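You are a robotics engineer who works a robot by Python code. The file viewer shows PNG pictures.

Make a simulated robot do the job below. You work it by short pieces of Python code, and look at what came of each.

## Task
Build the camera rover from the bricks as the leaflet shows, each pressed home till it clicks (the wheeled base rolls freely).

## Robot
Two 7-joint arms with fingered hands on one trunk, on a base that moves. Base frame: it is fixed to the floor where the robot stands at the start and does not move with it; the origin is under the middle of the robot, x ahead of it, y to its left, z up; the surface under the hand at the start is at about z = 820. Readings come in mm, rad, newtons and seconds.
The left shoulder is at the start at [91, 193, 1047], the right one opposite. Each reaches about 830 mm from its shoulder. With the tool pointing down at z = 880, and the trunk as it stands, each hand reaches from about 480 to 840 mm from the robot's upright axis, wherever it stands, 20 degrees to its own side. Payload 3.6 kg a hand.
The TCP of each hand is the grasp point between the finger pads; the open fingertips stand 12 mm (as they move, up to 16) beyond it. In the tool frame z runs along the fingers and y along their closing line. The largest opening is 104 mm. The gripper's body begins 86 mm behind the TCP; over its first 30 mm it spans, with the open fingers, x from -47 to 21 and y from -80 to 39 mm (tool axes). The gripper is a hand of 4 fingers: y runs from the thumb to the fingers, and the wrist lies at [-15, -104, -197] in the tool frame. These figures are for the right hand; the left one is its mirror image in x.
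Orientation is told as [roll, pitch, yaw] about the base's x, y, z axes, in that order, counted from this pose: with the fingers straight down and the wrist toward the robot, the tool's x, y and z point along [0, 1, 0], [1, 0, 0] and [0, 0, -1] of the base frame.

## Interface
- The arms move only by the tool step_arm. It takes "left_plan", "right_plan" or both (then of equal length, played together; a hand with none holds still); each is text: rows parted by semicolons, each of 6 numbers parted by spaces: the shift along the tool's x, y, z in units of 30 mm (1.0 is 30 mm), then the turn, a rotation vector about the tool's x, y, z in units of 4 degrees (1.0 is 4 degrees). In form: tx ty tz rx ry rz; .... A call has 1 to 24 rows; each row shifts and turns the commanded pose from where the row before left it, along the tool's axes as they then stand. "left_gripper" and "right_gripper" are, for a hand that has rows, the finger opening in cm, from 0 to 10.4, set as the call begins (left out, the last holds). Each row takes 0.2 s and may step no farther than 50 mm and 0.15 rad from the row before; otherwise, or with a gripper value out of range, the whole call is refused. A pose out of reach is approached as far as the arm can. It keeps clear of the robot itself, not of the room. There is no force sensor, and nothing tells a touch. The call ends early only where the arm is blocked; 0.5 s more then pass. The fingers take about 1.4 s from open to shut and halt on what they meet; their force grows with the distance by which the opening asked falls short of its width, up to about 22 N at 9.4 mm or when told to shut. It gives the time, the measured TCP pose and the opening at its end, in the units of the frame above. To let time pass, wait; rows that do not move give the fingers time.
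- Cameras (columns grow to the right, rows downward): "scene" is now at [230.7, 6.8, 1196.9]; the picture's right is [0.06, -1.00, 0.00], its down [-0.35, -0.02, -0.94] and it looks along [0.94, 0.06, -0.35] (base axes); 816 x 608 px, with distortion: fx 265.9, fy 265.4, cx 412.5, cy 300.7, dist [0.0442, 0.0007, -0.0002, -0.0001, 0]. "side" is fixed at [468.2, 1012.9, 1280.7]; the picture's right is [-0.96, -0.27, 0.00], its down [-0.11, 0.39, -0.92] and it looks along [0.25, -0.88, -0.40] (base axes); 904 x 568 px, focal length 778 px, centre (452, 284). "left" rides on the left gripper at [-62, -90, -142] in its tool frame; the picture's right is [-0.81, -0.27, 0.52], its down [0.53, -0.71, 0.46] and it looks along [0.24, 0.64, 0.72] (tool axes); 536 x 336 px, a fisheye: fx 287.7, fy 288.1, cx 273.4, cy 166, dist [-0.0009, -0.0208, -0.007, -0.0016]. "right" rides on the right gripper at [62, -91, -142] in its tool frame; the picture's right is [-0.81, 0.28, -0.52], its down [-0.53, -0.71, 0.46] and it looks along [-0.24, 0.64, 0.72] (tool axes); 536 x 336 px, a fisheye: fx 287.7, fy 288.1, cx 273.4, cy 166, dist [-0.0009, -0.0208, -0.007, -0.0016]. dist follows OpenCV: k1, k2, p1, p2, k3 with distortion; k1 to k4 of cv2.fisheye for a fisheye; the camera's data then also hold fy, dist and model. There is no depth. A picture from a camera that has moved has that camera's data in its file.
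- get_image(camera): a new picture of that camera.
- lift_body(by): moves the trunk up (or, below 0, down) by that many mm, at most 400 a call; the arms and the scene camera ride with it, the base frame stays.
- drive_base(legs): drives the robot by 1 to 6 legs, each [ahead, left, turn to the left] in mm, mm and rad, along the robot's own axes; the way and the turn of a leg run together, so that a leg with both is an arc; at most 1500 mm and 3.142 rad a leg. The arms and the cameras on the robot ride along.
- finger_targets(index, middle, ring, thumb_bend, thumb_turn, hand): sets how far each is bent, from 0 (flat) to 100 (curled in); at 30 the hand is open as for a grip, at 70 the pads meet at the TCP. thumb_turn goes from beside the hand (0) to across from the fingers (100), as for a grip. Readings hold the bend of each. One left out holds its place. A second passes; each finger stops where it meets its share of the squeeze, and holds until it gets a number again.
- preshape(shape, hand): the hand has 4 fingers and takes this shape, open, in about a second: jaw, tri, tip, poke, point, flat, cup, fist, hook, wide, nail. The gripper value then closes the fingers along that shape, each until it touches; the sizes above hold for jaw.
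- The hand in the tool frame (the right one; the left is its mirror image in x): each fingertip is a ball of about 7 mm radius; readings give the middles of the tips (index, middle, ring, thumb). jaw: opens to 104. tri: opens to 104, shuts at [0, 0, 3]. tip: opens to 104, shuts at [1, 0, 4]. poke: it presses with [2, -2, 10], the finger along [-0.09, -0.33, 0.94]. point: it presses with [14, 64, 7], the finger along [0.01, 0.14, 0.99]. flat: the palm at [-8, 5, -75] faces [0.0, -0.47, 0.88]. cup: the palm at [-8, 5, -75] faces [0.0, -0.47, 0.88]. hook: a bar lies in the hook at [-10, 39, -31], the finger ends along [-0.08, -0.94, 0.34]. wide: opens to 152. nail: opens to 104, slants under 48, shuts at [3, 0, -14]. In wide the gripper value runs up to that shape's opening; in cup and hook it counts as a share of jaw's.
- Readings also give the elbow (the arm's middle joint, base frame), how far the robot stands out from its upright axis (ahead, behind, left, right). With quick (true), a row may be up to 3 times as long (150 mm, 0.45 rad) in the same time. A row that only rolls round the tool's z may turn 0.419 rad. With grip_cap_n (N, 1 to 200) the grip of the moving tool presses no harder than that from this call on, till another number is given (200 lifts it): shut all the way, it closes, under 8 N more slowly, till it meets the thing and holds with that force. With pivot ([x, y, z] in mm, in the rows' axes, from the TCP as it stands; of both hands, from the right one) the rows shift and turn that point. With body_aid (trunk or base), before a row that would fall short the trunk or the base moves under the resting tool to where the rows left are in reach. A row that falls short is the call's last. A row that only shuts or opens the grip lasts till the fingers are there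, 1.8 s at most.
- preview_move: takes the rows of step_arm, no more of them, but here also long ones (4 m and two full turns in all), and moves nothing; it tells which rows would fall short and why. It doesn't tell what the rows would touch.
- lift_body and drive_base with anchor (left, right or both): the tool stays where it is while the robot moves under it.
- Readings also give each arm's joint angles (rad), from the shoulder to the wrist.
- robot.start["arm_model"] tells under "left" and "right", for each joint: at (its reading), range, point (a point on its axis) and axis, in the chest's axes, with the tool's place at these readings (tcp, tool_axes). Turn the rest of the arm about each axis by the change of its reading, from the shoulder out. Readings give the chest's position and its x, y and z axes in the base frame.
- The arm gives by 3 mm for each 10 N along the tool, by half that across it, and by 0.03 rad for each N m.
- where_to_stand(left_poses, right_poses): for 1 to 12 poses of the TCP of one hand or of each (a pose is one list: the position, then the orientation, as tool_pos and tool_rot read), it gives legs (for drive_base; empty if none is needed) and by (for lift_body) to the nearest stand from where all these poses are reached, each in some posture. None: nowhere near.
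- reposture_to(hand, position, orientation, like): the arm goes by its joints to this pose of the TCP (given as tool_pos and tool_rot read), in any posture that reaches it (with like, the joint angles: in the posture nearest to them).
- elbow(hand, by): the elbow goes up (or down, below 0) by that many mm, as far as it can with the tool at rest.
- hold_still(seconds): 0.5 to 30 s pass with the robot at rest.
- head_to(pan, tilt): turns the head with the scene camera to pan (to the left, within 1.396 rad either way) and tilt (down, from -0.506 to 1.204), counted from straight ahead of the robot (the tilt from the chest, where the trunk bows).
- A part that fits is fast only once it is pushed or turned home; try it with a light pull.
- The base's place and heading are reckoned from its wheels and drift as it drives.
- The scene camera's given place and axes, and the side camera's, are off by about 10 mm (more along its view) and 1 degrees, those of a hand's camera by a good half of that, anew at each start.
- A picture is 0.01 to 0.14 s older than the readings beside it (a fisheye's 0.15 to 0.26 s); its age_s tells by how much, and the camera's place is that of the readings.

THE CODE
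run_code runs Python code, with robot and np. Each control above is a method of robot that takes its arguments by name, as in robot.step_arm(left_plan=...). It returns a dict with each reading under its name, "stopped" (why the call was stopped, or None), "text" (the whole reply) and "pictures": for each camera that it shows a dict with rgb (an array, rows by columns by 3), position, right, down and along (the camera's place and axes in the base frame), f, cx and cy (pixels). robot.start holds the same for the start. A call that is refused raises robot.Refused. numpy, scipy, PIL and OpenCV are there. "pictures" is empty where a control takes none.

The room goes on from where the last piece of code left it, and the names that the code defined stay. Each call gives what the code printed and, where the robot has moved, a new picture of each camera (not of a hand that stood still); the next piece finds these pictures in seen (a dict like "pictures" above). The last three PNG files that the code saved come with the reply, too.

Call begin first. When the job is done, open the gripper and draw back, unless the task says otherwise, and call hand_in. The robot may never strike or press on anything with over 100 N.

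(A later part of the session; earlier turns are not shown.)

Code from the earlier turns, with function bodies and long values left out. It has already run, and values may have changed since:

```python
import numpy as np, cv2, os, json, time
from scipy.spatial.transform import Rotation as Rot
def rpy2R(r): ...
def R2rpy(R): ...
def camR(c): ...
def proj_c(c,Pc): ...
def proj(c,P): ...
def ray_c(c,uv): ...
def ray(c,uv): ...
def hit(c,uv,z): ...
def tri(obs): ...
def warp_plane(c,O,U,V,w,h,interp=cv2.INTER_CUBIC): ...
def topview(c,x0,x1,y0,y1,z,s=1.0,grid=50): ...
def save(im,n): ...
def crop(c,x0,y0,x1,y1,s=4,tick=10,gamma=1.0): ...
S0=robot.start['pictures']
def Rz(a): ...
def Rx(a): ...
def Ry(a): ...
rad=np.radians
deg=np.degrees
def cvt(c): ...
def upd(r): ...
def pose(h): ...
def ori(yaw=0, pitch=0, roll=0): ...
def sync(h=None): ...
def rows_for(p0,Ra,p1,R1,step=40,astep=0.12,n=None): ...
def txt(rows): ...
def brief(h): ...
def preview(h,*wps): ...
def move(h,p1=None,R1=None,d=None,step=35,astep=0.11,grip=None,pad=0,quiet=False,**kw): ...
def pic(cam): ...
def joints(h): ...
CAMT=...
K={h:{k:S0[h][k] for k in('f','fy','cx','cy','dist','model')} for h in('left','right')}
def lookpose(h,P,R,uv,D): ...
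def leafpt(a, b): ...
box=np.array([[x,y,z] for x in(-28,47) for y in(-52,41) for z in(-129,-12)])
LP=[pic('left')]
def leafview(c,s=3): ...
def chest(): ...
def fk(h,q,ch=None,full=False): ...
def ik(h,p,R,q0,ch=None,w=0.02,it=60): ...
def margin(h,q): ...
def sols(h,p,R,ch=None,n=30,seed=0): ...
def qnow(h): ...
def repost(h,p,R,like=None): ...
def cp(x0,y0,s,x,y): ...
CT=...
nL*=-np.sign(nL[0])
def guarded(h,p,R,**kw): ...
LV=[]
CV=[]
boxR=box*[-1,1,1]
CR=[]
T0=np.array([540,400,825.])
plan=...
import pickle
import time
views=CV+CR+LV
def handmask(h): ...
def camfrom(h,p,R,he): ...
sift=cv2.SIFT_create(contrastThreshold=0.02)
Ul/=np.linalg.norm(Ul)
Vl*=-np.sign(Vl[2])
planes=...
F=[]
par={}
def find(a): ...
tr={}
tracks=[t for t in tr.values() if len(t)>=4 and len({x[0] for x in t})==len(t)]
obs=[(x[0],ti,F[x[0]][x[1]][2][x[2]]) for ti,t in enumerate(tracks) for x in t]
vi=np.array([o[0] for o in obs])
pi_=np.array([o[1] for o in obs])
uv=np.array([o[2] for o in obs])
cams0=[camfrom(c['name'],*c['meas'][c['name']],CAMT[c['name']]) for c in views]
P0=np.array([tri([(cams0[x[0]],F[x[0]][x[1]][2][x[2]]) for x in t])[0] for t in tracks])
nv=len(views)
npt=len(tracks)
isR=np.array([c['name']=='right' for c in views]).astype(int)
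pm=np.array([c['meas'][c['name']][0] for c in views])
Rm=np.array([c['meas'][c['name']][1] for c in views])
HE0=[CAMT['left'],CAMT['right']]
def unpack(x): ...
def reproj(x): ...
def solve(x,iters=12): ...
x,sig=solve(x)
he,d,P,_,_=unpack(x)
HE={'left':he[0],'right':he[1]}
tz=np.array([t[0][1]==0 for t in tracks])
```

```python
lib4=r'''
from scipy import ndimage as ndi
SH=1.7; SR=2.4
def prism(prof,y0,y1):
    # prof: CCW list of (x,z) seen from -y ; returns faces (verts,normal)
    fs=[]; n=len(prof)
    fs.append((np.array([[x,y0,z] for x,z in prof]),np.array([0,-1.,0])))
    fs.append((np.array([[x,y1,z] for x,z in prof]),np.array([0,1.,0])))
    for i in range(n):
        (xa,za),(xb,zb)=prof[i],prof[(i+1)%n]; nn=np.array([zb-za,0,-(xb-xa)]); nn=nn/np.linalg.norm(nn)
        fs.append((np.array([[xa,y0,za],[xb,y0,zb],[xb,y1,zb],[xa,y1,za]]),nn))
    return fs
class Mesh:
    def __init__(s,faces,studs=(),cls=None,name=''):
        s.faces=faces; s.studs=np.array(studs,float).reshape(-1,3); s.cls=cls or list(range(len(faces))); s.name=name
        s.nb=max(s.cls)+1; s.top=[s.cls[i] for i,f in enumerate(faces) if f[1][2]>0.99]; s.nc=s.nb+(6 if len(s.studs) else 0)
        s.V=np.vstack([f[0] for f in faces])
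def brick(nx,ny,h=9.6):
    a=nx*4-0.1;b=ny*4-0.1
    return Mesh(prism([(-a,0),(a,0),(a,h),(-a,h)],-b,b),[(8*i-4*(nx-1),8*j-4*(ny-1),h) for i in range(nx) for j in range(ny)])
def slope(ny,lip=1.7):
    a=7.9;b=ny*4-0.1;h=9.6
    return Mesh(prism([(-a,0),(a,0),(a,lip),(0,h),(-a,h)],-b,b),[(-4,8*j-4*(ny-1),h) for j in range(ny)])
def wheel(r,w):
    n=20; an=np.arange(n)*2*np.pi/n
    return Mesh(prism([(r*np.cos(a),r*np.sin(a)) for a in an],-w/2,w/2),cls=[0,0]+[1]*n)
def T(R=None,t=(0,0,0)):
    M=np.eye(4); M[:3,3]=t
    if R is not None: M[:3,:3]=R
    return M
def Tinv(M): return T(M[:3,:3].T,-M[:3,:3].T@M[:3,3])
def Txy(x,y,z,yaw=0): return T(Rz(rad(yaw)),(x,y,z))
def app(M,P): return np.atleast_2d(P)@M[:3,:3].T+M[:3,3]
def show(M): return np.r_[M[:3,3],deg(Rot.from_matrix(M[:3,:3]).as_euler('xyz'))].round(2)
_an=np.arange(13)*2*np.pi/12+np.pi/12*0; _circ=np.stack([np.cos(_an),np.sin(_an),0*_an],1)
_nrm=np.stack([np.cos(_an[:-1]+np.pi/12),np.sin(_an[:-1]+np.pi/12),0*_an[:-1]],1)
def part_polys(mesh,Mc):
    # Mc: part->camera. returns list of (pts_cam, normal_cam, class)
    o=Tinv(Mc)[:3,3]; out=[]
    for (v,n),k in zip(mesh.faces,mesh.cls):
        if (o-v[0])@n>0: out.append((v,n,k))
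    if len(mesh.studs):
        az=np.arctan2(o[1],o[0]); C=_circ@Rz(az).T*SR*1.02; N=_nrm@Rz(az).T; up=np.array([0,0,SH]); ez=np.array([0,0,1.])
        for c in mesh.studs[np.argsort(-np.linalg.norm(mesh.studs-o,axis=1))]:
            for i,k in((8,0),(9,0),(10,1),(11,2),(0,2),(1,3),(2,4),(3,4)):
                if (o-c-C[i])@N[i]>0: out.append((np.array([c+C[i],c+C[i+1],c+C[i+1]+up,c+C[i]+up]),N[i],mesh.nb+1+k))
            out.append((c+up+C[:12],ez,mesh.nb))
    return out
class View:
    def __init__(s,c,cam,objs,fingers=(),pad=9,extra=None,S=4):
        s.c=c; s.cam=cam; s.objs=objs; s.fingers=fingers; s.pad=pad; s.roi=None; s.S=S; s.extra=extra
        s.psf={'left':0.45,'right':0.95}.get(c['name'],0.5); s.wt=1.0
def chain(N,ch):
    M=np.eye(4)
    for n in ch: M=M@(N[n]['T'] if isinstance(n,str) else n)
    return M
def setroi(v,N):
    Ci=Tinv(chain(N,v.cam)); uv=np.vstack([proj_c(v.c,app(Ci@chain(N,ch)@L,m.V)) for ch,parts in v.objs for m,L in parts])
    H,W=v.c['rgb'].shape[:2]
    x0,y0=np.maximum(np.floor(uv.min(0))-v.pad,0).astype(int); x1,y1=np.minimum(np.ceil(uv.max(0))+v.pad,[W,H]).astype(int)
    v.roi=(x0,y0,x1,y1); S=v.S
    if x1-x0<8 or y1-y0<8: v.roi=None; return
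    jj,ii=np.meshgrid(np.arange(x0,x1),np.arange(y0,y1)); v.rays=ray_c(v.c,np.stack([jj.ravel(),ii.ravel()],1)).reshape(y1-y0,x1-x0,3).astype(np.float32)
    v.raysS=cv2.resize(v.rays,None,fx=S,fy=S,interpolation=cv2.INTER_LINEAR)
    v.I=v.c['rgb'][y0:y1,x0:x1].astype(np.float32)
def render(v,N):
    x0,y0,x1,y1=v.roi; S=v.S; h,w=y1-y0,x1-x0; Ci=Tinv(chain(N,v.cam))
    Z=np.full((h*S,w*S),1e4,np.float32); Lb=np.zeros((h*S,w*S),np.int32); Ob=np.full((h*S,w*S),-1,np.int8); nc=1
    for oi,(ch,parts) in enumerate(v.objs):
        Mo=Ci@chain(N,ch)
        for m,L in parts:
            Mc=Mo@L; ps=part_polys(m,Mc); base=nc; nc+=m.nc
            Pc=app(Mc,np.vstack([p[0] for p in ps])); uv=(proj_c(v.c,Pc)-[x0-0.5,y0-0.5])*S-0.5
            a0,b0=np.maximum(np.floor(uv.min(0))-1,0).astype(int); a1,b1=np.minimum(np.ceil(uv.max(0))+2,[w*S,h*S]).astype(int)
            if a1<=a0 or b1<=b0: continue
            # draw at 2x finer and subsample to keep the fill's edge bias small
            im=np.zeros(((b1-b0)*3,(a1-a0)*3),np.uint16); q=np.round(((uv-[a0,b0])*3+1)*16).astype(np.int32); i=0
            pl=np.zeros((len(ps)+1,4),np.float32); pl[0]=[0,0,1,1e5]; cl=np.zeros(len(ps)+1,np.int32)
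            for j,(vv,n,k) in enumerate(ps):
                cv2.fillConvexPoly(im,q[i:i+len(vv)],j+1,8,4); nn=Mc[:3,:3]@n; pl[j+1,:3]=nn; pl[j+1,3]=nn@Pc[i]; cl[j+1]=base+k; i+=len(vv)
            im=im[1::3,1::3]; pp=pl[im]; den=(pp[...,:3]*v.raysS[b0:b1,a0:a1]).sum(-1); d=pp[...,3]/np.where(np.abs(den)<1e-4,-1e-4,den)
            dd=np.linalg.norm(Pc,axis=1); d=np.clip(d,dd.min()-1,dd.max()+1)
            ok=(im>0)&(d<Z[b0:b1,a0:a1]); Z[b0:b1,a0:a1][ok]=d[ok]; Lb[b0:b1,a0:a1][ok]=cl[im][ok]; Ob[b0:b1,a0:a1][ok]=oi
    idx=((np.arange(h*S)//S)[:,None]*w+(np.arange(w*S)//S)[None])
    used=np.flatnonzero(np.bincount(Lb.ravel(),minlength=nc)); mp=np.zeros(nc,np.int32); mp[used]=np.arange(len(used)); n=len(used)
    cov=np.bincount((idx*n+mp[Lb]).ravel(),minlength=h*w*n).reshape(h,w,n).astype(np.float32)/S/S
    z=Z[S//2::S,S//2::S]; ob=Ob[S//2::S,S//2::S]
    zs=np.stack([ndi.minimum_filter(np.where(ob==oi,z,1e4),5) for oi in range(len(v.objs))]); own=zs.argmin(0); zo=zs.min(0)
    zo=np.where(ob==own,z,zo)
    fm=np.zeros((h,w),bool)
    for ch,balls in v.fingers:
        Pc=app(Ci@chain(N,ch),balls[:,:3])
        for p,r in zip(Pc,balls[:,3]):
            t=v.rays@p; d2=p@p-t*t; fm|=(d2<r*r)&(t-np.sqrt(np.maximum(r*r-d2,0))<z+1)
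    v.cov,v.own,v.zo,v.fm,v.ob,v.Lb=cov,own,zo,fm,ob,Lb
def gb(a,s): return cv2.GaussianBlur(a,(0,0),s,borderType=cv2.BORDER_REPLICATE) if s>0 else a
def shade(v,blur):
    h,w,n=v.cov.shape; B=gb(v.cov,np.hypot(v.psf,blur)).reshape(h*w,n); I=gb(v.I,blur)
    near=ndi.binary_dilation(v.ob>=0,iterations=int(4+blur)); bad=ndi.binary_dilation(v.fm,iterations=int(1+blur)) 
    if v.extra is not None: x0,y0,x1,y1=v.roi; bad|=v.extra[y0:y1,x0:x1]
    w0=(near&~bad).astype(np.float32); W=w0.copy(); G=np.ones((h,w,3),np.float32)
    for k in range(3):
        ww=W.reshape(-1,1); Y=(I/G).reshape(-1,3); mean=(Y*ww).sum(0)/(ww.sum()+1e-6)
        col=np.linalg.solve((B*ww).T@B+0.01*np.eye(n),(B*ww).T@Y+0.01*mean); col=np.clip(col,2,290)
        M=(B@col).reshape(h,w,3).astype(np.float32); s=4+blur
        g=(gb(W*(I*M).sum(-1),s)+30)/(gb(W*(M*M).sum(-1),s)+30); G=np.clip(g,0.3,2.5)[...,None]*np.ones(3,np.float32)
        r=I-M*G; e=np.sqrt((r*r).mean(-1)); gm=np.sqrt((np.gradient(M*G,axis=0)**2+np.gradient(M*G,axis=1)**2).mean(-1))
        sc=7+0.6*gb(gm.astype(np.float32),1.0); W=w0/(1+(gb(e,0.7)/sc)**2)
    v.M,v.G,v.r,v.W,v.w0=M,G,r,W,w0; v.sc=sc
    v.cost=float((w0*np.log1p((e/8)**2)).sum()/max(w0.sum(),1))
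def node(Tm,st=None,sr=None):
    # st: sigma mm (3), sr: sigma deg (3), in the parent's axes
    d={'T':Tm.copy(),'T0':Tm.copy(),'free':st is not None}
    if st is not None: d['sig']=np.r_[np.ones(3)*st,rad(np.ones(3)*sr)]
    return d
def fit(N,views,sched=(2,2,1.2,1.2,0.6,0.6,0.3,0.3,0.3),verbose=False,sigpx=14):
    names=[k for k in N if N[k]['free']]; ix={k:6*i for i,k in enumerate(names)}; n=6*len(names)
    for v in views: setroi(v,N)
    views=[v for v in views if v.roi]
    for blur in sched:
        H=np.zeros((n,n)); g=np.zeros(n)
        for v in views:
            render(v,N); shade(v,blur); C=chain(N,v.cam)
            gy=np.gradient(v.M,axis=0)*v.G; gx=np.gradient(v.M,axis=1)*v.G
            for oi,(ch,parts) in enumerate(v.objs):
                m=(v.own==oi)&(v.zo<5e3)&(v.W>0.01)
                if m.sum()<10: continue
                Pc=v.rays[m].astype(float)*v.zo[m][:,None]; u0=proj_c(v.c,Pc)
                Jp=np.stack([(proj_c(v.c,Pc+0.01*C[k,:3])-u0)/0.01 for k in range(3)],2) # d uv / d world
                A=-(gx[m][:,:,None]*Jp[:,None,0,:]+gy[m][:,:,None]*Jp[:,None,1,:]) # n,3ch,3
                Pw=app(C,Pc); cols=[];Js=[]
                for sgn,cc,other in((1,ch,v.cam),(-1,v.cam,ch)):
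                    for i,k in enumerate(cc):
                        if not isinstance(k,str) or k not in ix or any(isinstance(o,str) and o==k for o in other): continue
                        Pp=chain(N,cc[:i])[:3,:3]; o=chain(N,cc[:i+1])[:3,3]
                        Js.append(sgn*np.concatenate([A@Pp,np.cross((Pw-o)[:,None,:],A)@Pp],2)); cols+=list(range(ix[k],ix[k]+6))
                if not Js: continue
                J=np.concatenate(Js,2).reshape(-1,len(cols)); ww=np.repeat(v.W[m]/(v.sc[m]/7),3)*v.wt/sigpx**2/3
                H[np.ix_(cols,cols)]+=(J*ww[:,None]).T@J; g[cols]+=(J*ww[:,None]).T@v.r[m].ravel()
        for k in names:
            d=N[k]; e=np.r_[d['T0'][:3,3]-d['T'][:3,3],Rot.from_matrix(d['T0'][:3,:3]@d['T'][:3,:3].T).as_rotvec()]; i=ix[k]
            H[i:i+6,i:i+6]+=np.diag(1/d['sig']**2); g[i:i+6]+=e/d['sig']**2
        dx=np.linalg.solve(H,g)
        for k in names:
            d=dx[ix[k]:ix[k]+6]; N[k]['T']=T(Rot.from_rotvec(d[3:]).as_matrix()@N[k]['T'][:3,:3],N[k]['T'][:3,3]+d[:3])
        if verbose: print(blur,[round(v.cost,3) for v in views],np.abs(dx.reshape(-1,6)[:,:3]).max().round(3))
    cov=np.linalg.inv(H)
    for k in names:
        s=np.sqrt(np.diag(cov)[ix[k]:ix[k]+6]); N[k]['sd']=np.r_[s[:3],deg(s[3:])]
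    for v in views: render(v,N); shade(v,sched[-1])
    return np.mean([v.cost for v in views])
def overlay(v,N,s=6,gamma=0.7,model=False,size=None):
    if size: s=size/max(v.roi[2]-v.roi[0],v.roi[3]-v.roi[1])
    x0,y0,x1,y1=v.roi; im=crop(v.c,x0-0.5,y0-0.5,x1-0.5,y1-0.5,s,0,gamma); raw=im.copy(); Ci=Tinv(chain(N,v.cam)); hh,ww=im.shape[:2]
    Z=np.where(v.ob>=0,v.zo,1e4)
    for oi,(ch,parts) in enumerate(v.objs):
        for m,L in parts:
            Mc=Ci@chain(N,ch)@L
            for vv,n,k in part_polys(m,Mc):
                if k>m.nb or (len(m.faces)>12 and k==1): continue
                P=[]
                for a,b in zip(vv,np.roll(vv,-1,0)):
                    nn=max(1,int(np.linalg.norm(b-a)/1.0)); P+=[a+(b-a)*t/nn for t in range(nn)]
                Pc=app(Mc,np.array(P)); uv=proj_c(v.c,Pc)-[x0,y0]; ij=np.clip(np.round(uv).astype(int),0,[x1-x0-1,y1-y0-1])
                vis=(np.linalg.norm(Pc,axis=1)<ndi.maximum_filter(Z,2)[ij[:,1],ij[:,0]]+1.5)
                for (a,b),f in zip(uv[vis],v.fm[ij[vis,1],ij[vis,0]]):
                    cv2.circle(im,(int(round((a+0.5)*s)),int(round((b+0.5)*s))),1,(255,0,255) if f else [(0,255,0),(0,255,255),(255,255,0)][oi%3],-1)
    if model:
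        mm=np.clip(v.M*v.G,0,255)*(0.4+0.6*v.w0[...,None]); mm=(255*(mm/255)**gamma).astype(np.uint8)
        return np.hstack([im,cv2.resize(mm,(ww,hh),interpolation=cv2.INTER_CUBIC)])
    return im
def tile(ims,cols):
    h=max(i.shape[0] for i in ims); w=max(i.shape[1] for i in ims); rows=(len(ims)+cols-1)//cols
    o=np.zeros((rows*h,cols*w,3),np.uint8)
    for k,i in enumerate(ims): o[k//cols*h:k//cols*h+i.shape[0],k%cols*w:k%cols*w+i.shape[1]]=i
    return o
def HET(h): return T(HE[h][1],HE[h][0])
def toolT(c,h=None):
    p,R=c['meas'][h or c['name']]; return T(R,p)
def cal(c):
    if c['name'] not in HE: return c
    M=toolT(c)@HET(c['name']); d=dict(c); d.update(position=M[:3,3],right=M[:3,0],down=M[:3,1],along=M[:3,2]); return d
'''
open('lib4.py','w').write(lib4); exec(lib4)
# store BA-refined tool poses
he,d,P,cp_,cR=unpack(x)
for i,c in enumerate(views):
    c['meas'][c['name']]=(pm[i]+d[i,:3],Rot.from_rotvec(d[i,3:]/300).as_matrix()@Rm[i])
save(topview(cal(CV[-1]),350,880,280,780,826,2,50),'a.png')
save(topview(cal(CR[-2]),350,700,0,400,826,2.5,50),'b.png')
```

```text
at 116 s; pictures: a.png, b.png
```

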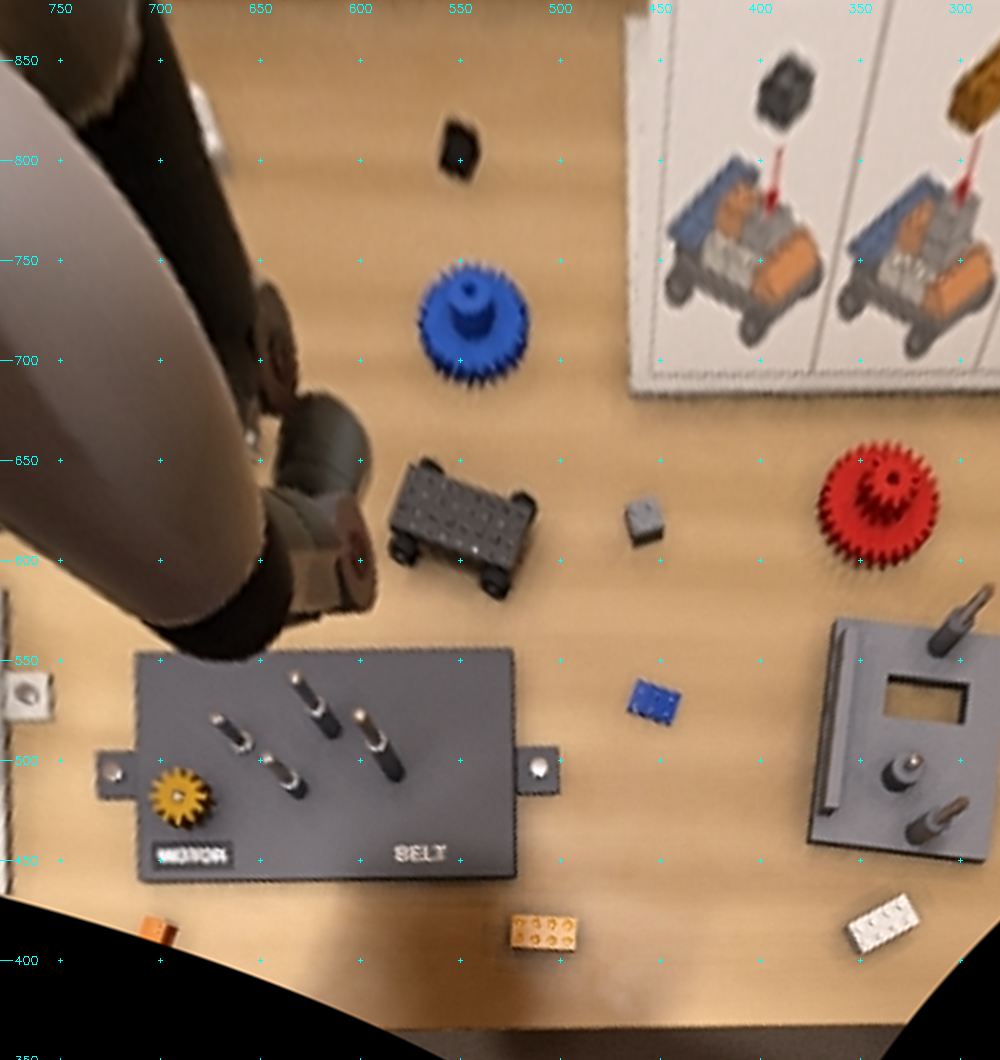

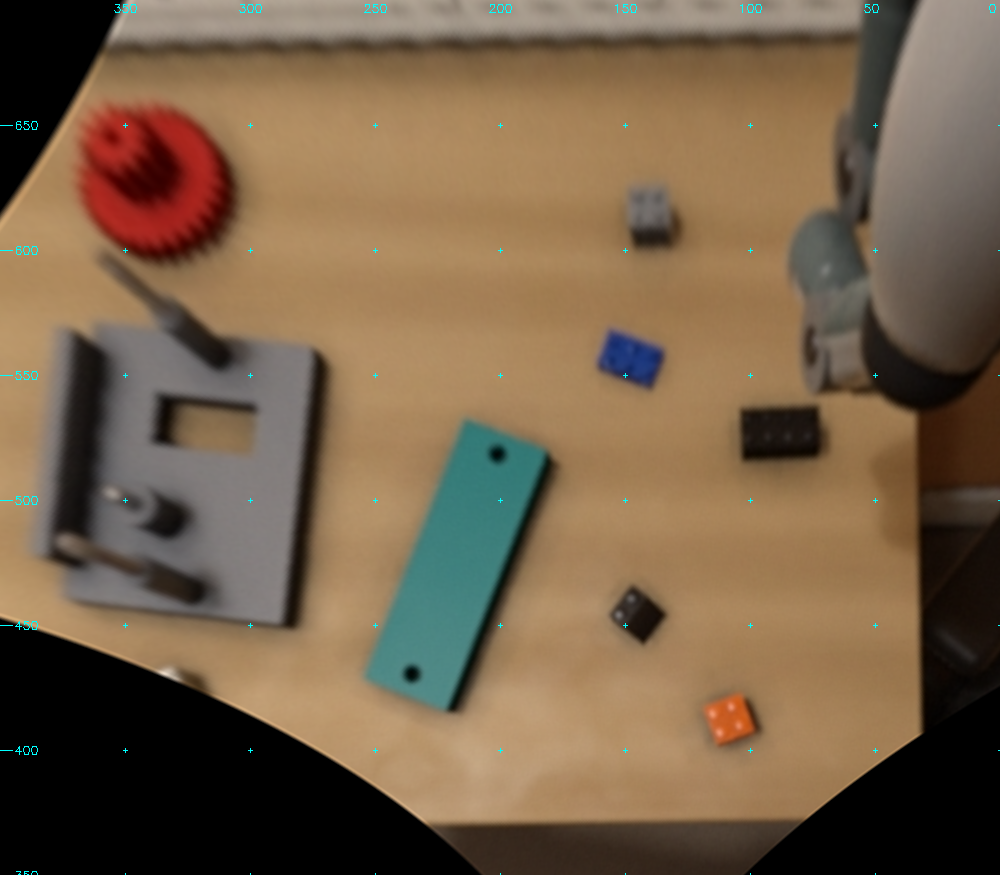

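```python
B24=brick(2,4);B22=brick(2,2);P23=brick(2,3,3.2);S24=slope(4);S22=slope(2)
I4=np.eye(4)
FISTM={h:handmask(h)==0 for h in('left','right')}
def visible(c,P,mg=12):
    u=proj(cal(c),P)[0]
    if not(mg<u[0]<536-mg and mg<u[1]<336-mg): return False
    return not FISTM[c['name']][int(u[1])-mg:int(u[1])+mg,int(u[0])-mg:int(u[0])+mg].any()
def fitstatic(parts,T0,cs,zs=2.0,camsig=(0.15,0.03),sched=(3,3,2,2,1.2,1.2,0.6,0.6,0.3,0.3),maxn=8,mg=12,**kw):
    cs=[c for c in cs if visible(c,T0[:3,3]+[0,0,5],mg)]
    cs=sorted(cs,key=lambda c:np.linalg.norm(cal(c)['position']-T0[:3,3])*(1.3 if c['name']=='right' else 1))[:maxn]
    N={'o':node(T0,[10,10,zs],[0.01,0.01,20])}; vs=[]
    for i,c in enumerate(cs):
        N['t%d'%i]=node(toolT(c),*camsig); vs.append(View(c,['t%d'%i,HET(c['name'])],[(['o'],parts)],extra=FISTM[c['name']]))
    cost=fit(N,vs,sched,**kw); return N,[v for v in vs if v.roi],cost
t=time.time(); ims=[]
for nm,m,T0 in[('yellow',B24,Txy(414,508,820,0)),('white',B24,Txy(418,338,820,26)),('blue',P23,Txy(529,453,820,-12)),('grey',B22,Txy(619,458,820,10))]:
    N,vs,cost=fitstatic([(m,I4)],T0,CV+CR,maxn=6)
    print(nm,len(vs),show(N['o']['T']),N['o']['sd'].round(2),round(cost,3),time.time()-t)
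    ims+=[overlay(v,N,size=260,model=True) for v in vs[:3]]
save(tile(ims,3),'a.png')
```

```text
yellow 6 [413.52 508.34 819.23   0.    -0.    -3.24] [0.08 0.08 0.18 0.01 0.01 0.16] 0.981 1.2832698822021484
white 6 [418.02 339.34 819.26  -0.    -0.    28.72] [0.08 0.09 0.18 0.01 0.01 0.16] 0.523 2.5084714889526367
blue 6 [531.16 452.67 819.27  -0.     0.   -19.07] [0.1  0.08 0.19 0.01 0.01 0.26] 0.723 3.5411880016326904
grey 6 [620.35 457.87 819.42   0.    -0.    17.09] [0.19 0.1  0.25 0.01 0.01 0.53] 0.444 4.17329740524292
at 116 s; pictures: a.png
```

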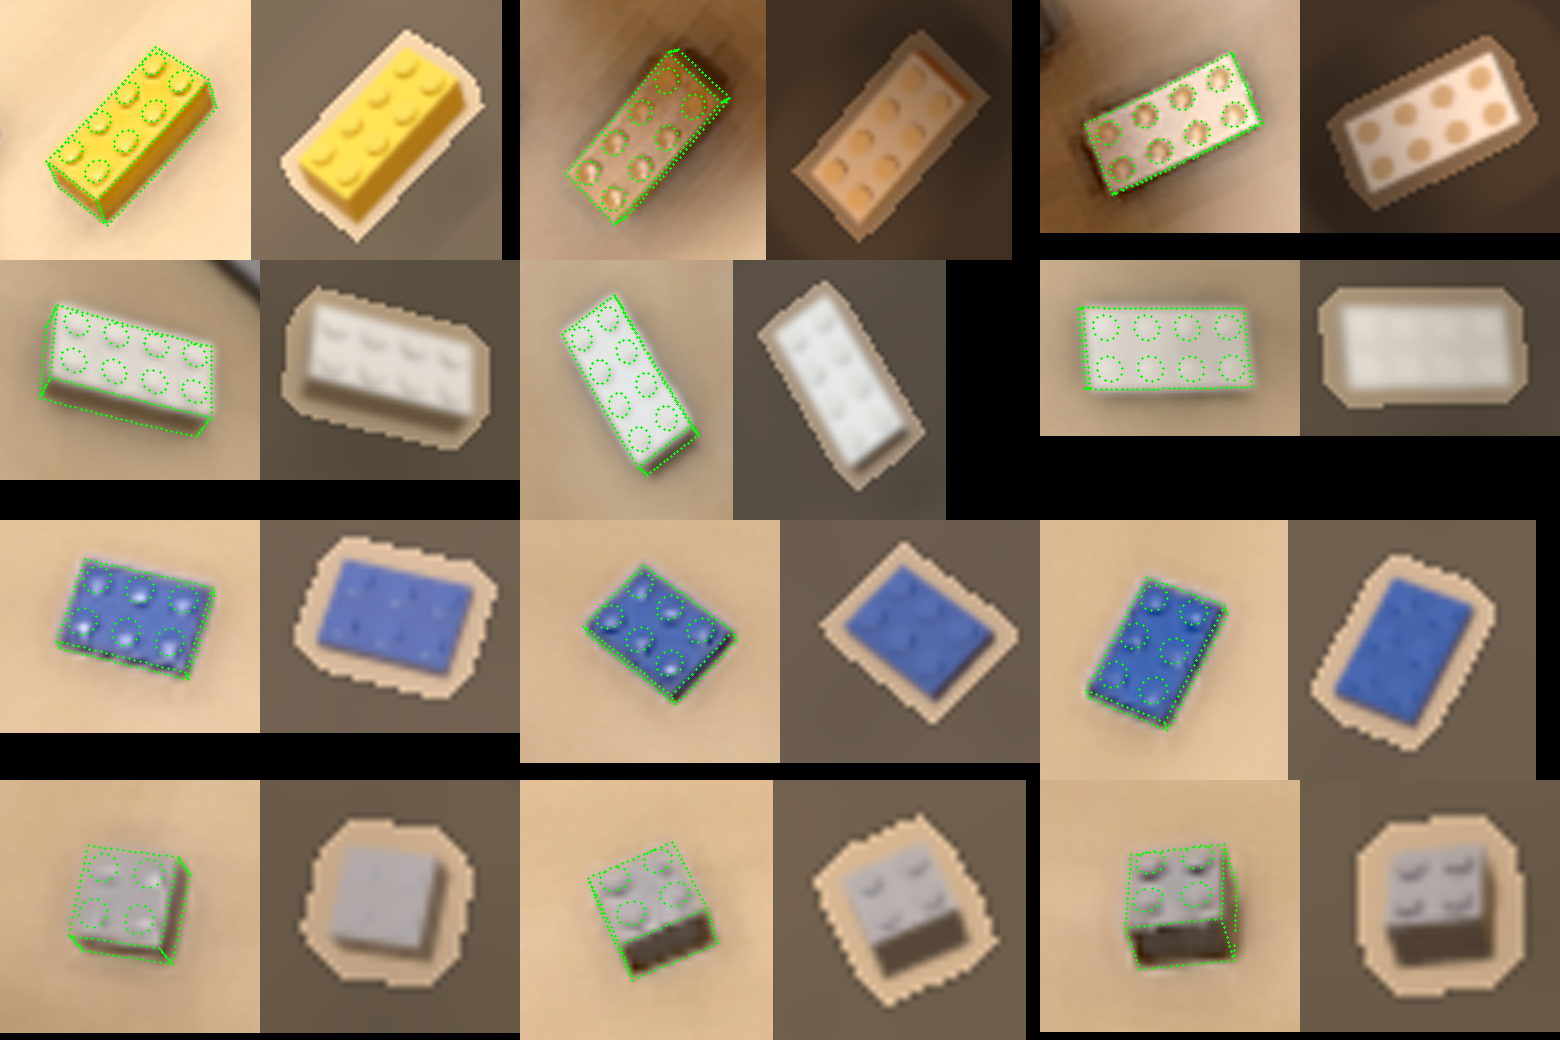

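```python
ZT=819.3
move('right',[450,100,1000],ori(10,0))
Pb=np.array([617,549,830.]); CB=[]
move('left',[540,600,960],ori(0,0))
for yaw,pitch,roll,D in [(10,-25,0,235),(-30,-25,0,235),(-65,-20,0,235),(-65,0,0,225),(-20,5,0,225),(25,0,0,225)]:
    R=ori(yaw,pitch,roll); p=lookpose('left',Pb,R,(365,165),D)
    zmin=(p+box@R.T)[:,2].min()
    if zmin<900: p[2]+=900-zmin
    print(yaw,pitch,roll,np.round(p))
    if guarded('left',p,R,pad=2,quiet=True): CB.append(pic('left'))
ims=[]
for c in CB:
    u=proj(cal(c),Pb)[0]; ims.append(crop(c,u[0]-52,u[1]-45,u[0]+52,u[1]+45,5,0,0.55))
save(tile(ims,3),'a.png')
save(crop(S0['side'],340,330,420,385,10,0,0.55),'b.png')
```

```text
right [452.   99.7 999.7] [ 0.1  0.1 10. ] err [ 2.  -0.3 -0.3] [ 0.04  0.12 -0.03] open 0.1 stop None t 117.0
left [539.9 601.4 957.5] [-0.1  0.2  0.2] err [-0.1  1.4 -2.5] [-0.11  0.17  0.17] open 0.0 stop None t 118.4
10 -25 0 [550. 606. 911.]
-30 -25 0 [603. 635. 911.]
-65 -20 0 [656. 625. 907.]
left hand would fall short: row 3 (row 3: the arm is stretched; short by 13.0 mm and 0.14 rad; the last pose is in reach with the trunk moved by -150.0 mm; with body_aid the robot looks for a place from which the rows are in reach)
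-65 0 0 [666. 604. 888.]
left hand would fall short: row 3 (row 3: the arm is stretched; short by 16.0 mm and 0.14 rad; the last pose is in reach with the trunk moved by -200.0 mm; with body_aid the robot looks for a place from which the rows are in reach)
-20 5 0 [616. 621. 892.]
25 0 0 [562. 598. 888.]
left hand would fall short: row 1, 2, 3, 4 (row 1: joint 3, 7 at its end (1 is at the shoulder); short by 11.0 mm and 0.14 rad; another posture of the arm reaches the last pose; with body_aid the robot looks for a place from which the rows are in reach)
at 124 s; pictures: scene, right, left, side, a.png, b.png
```

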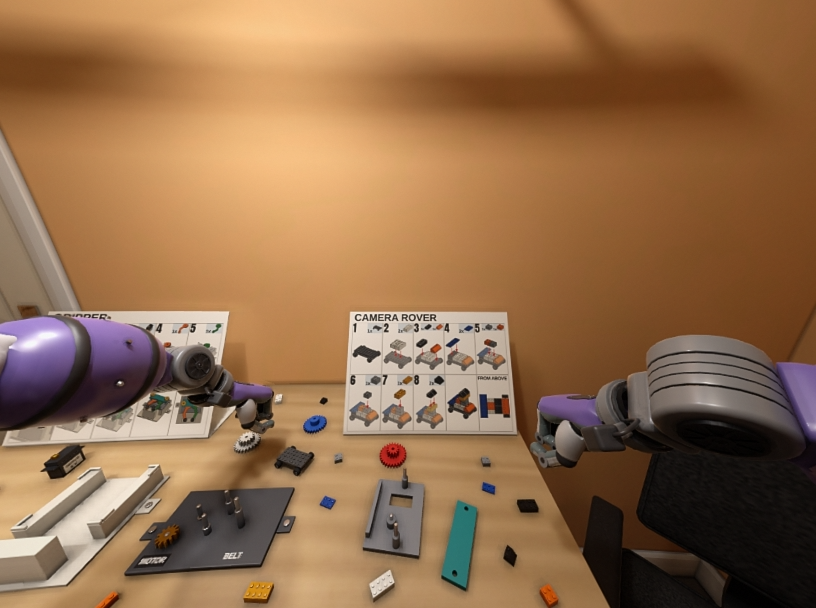

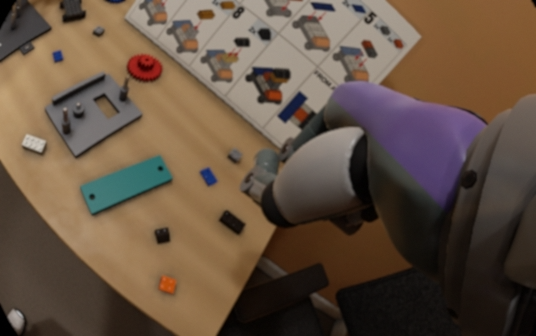

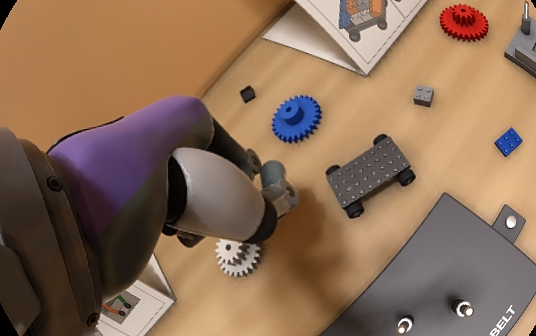

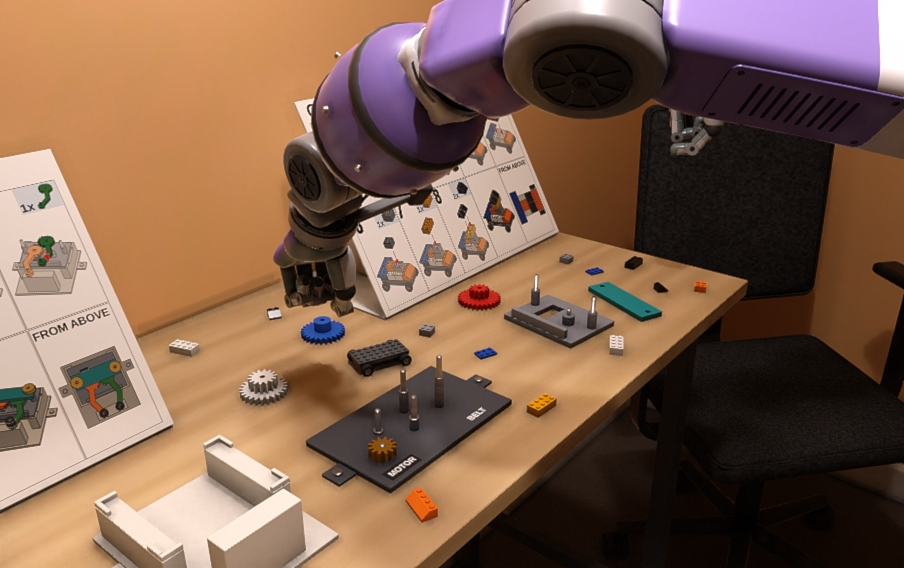

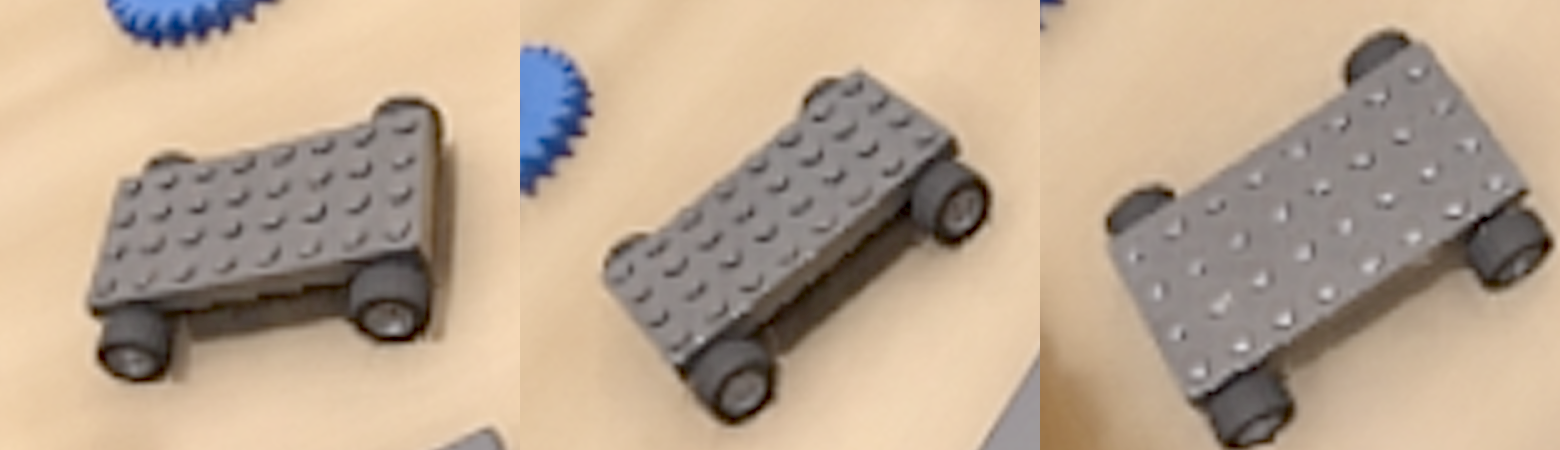

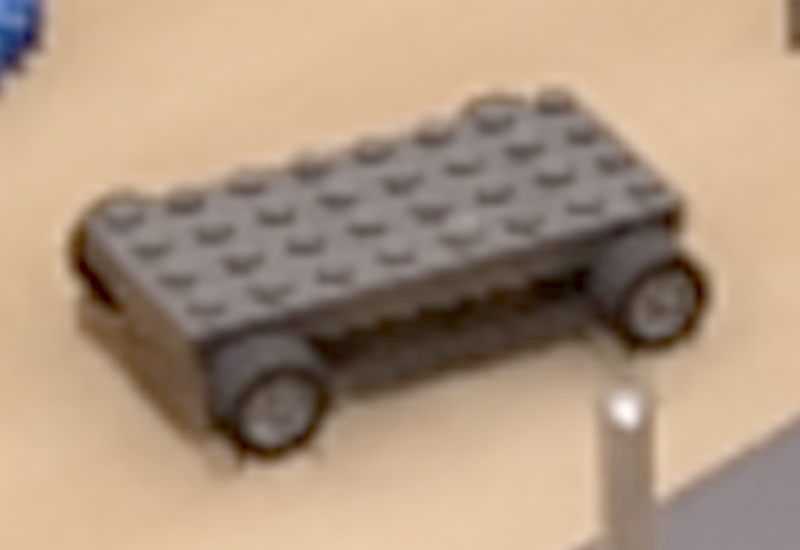

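```python
joints('left')
src=open('lib4.py').read()
src=src.replace("base=nc; nc+=m.nc\n","base=nc; nc+=m.nc\n            if m.name=='ignore': ign+=list(range(base,nc))\n").replace("np.int8); nc=1","np.int8); nc=1; ign=[]")
src=src.replace("    v.cov,v.own,v.zo,v.fm,v.ob,v.Lb=cov","    v.ign=cov[...,np.isin(used,ign)].sum(-1)>0.3\n    v.cov,v.own,v.zo,v.fm,v.ob,v.Lb=cov")
src=src.replace("    if v.extra is not None:","    bad|=v.ign\n    if v.extra is not None:")
src=src.replace("            Mc=Ci@chain(N,ch)@L\n            for vv","            if m.name=='ignore': continue\n            Mc=Ci@chain(N,ch)@L\n            for vv")
open('lib4.py','w').write(src); exec(src)
B24=brick(2,4);B22=brick(2,2);P23=brick(2,3,3.2);S24=slope(4);S22=slope(2)
def basemodel(H=14.4,th=3.2,r=7,w=6.5,wy=20,wx=24,ign=True):
    ps=[(brick(8,4,th),T(None,(0,0,H-th)))]
    W=wheel(r,w)
    for sx in(-1,1):
        for sy in(-1,1): ps.append((W,T(None,(sx*wx,sy*wy,r))))
    if ign: ps.append((Mesh(prism([(-35,0),(35,0),(35,0.1),(-35,0.1)],-19,19),name='ignore'),I4))
    return ps
bp=dict(H=14.4,th=3.2,r=7,w=6.5,wy=20,wx=24)
cs=CB+CV+CR
t=time.time()
N,vs,cost=fitstatic(basemodel(**bp),Txy(617,549,ZT,70),cs,zs=3,camsig=(0.4,0.05),maxn=6,mg=25)
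print(show(N['o']['T']),cost,time.time()-t)
save(tile([overlay(v,N,size=400,model=True,gamma=0.55) for v in vs],2),'a.png')
```

```text
left [ 2.417  0.702 -2.58   1.197 -0.747  0.469  2.81 ] elbow [ 287.  682. 1233.]
[614.55 548.53 820.82   0.    -0.    70.12] 0.6900460322697958 4.147637367248535
at 124 s; pictures: a.png
```

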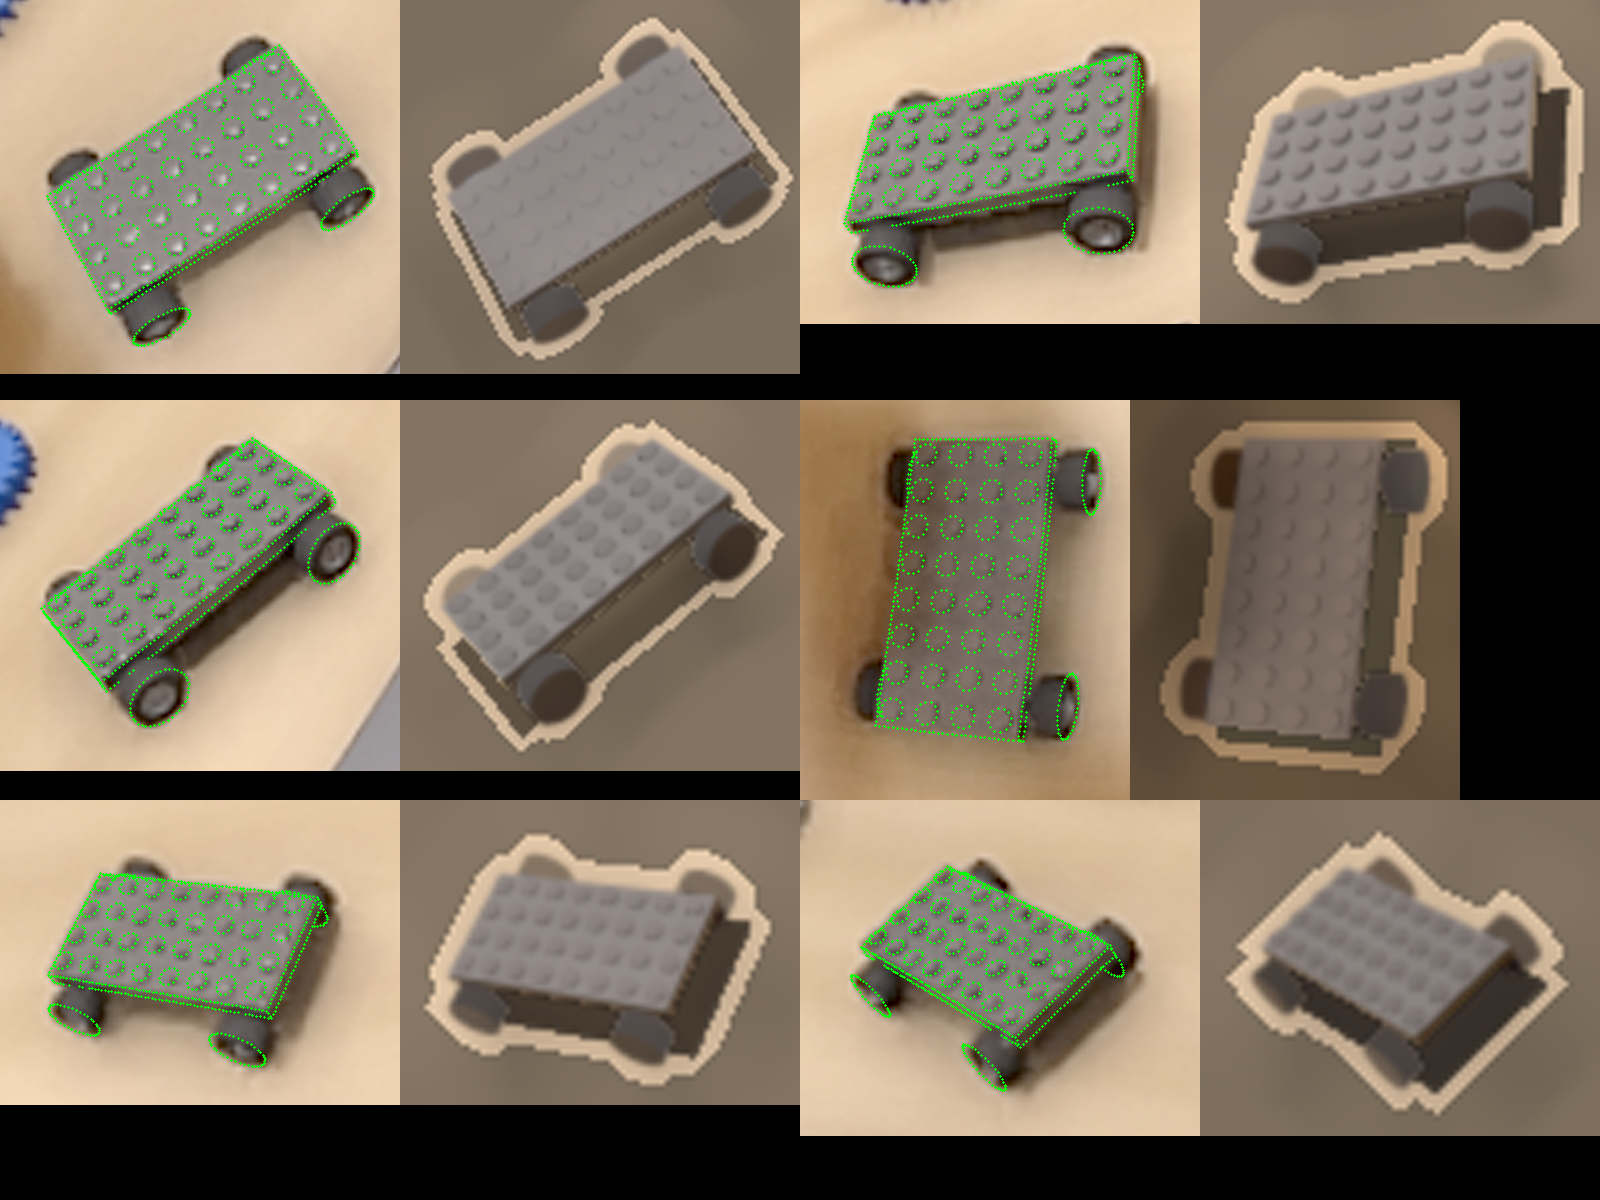

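```python
def wheel(r,w,bv=1.0):
    n=16; an=np.arange(n+1)*2*np.pi/n; fs=[];cl=[]
    ring=lambda rr,y:np.stack([rr*np.cos(an),y+0*an,rr*np.sin(an)],1)
    R_=[ring(r-bv,-w/2),ring(r,-w/2+bv),ring(r,w/2-bv),ring(r-bv,w/2)]
    for k in range(3):
        for i in range(n):
            a=an[i]+np.pi/n; nn=np.array([np.cos(a),[-1,0,1][k],np.sin(a)]); nn/=np.linalg.norm(nn)
            fs.append((np.array([R_[k][i],R_[k][i+1],R_[k+1][i+1],R_[k+1][i]]),nn)); cl.append(1 if (k==1 and np.sin(a)>0.5) else 0)
    for y in(-1,1):
        fs.append((ring(r-bv,y*w/2)[:n],np.array([0,y,0.]))); cl.append(0)
        fs.append((ring(r*0.55,y*w/2)[:n],np.array([0,y,0.]))); cl.append(2)
    return Mesh(fs,cls=cl)
bp=dict(H=15.9,th=3.2,r=7.3,w=6.5,wy=20,wx=24)
N['o']['T'][2,3]=ZT; N['o']['T0'][2,3]=ZT; N['o']['sig'][2]=0.05
import copy
def ev(bp,N0):
    N=copy.deepcopy(N0); ps=basemodel(**bp)
    for v in vs: v.objs=[(['o'],ps)]
    fit(N,vs,(0.3,0.3)); return np.mean([v.cost for v in vs]),N
t=time.time(); best,N=ev(bp,N); best,N=ev(bp,N); print(best)
for rep,st in enumerate((0.5,0.3)):
    for k in ['r','wy','w','wx','H','th']:
        for sgn in(1,-1):
            imp=False
            while True:
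                b=dict(bp); b[k]+=sgn*st; c_,N2=ev(b,N)
                if c_<best: best,N,bp=c_,N2,b; imp=True
                else: break
            if imp: break
    print(bp,best,show(N['o']['T']),time.time()-t)
best,N=ev(bp,N)
save(tile([overlay(v,N,size=400,model=True,gamma=0.55) for v in vs[:4]],2),'a.png')
```

```text
0.5535358240207037
{'H': 16.4, 'th': 3.2, 'r': 7.3, 'w': 6.5, 'wy': 20, 'wx': 24.5} 0.5314565102259318 [614.76 548.53 819.29  -0.01  -0.    70.03] 14.943889617919922
{'H': 16.4, 'th': 4.699999999999999, 'r': 7.3, 'w': 6.8, 'wy': 20, 'wx': 24.5} 0.5260090678930283 [614.85 548.52 819.28  -0.01  -0.    70.03] 32.180402517318726
at 124 s; pictures: a.png
```

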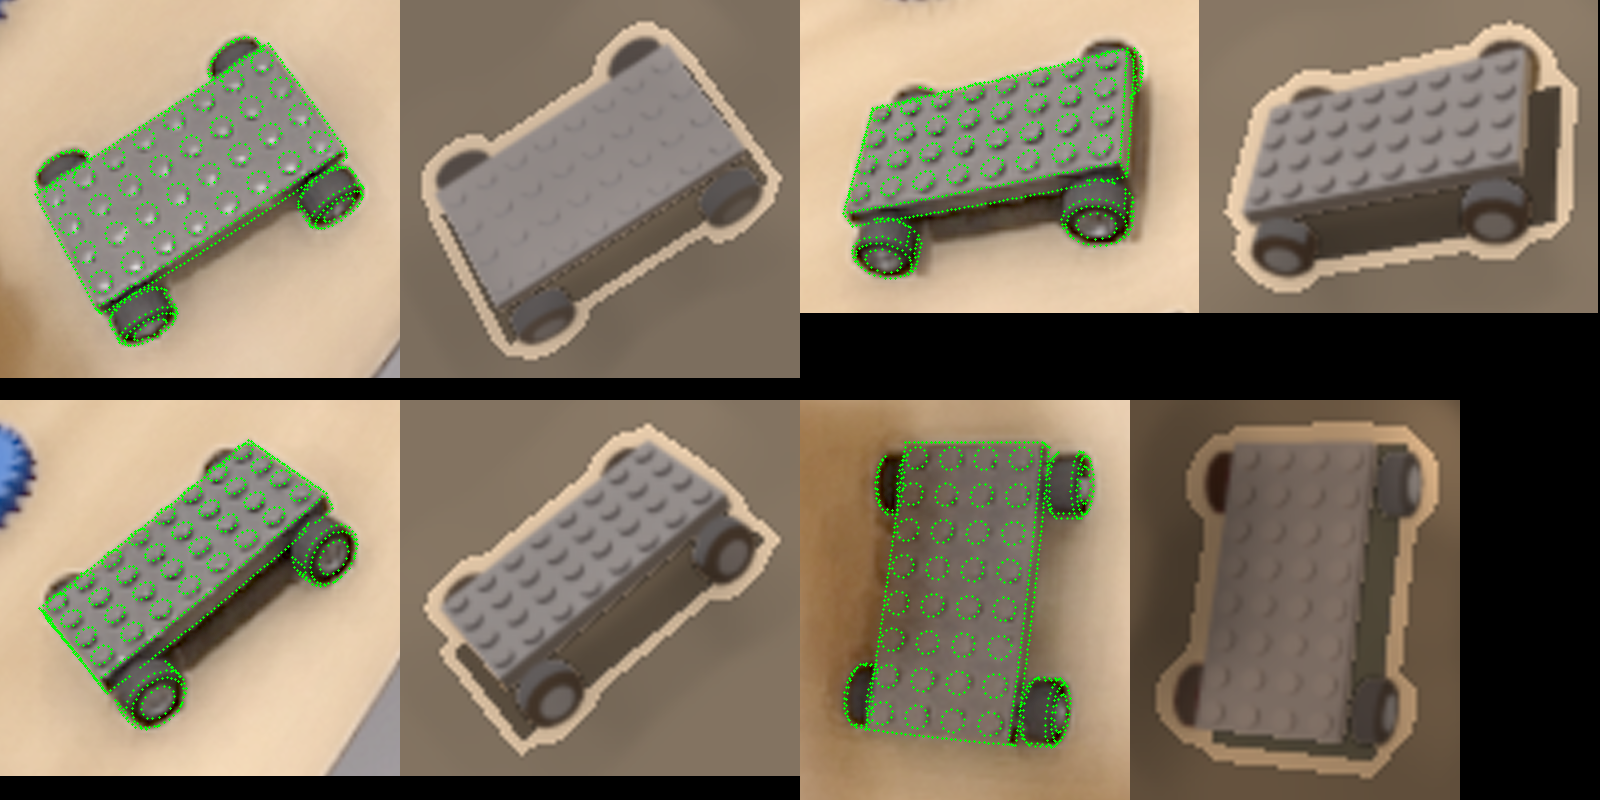

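```python
BP=dict(H=16.4,th=4.0,r=7.35,w=6.7,wy=20,wx=24.5); ROV=N['o']['T'].copy()
move('left',[600,620,1060],ori(-20,0))
so=[x for x in sols('left',[580,620,1060],ori(-20,0),n=40) if x[1][1]<1.3 and x[1][5]<0]
for m,q,e in so[:4]: print('  ',round(m,2),q,np.round(e))
repost('left',[580,620,1060],ori(-20,0),like=so[0][1])
PARTS={'yellow':(B24,Txy(413.5,508.3,ZT,-3.2)),'white1':(B24,Txy(418,339.3,ZT,28.7)),'blue1':(P23,Txy(531.2,452.7,ZT,-19)),'grey1':(B22,Txy(620.3,457.9,ZT,17))}
def search(m,x,y,yaws,cs,maxn=4):
    res=[]
    for yw in yaws:
        N,vs,cost=fitstatic([(m,I4)],Txy(x,y,ZT,yw),cs,zs=0.1,camsig=(0.4,0.05),maxn=maxn,sched=(3,3,2,2,1.2,1.2,0.6,0.3),mg=9)
        res.append((cost,N,vs))
    res.sort(key=lambda a:a[0]); print([(round(c,3),round(show(N['o']['T'])[5])) for c,N,vs in res]); return res[0]
ims=[]
for nm,m,x_,y_,yaws in[('black24',B24,527,89,[0]),('blue2',P23,556,148,[-18]),('grey2',B22,613,139,[0]),('orange22',B22,412,109,[15]),('slope1',S22,455,145,[-40,50,140,230]),('slope2',S22,803,550,range(0,360,45)),('white2',B24,810,678,range(0,180,30)),('oslope',S24,405,702,range(0,360,45))]:
    cost,N,vs=search(m,x_,y_,yaws,CV+CR+CB+LP)
    PARTS[nm]=(m,N['o']['T'].copy()); print(nm,len(vs),show(N['o']['T'])); ims+=[overlay(v,N,size=200,gamma=0.55) for v in (vs*4)[:4]]
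save(tile(ims,8),'a.png')
```

```text
left [ 598.9  620.5 1060.5] [ -0.1  -0.2 -19.8] err [-1.1  0.5  0.5] [-0.19 -0.18  0.18] open 0.0 stop None t 125.3
   0.74 [ 1.941  1.036 -1.116  1.468  1.437 -1.271  0.051] [ 225.  749. 1163.]
   0.47 [ 1.617  0.861 -0.545  1.468  1.162 -1.536 -0.024] [ 248.  721. 1102.]
   0.43 [ 1.586  0.825 -0.473  1.468  1.116 -1.576 -0.043] [ 252.  714. 1094.]
   0.11 [ 1.876 -0.226  1.014  1.468 -0.629 -1.897 -1.197] [ 351.  448. 1130.]
left [ 579.7  620.4 1060.4] [ -0.1  -0.1 -19.9] err [-0.3  0.4  0.4] [-0.13 -0.01  0.06] open 0.0 stop None t 128.9
left [ 1.895  1.028 -1.052  1.47   1.412 -1.293  0.047] elbow [ 228.  747. 1158.]
[(np.float64(0.446), 3)]
black24 4 [527.33  88.13 819.29   0.     0.     2.83]
[(np.float64(0.285), -21)]
blue2 4 [559.36 148.7  819.29  -0.    -0.   -20.76]
[(np.float64(0.31), 2)]
grey2 4 [614.91 140.01 819.28  -0.    -0.     2.12]
[(np.float64(0.437), 21)]
orange22 3 [412.15 108.28 819.3   -0.    -0.    21.45]
[(np.float64(0.224), -127), (np.float64(0.553), 50), (np.float64(0.648), 140), (np.float64(0.766), -40)]
slope1 3 [ 454.41  145.1   819.3    -0.      0.   -126.69]
[(np.float64(0.618), 153), (np.float64(0.632), 153), (np.float64(0.836), 147), (np.float64(0.914), -114), (np.float64(0.914), -114), (np.float64(1.186), 64), (np.float64(1.373), -21), (np.float64(1.545), -11)]
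slope2 4 [807.18 550.85 819.32   0.    -0.   153.14]
[(np.float64(1.112), 101), (np.float64(1.342), 107), (np.float64(1.385), 166), (np.float64(1.428), 111), (np.float64(1.429), -14), (np.float64(1.493), 51)]
white2 4 [813.45 679.23 819.31   0.    -0.   100.96]
[(np.float64(0.923), -111), (np.float64(0.928), -110), (np.float64(0.953), -109), (np.float64(0.955), 76), (np.float64(1.001), 71), (np.float64(1.171), 69), (np.float64(1.672), 14), (np.float64(1.78), -178)]
oslope 2 [ 404.75  704.18  819.29   -0.     -0.   -110.98]
at 129 s; pictures: scene, left, side, a.png
```

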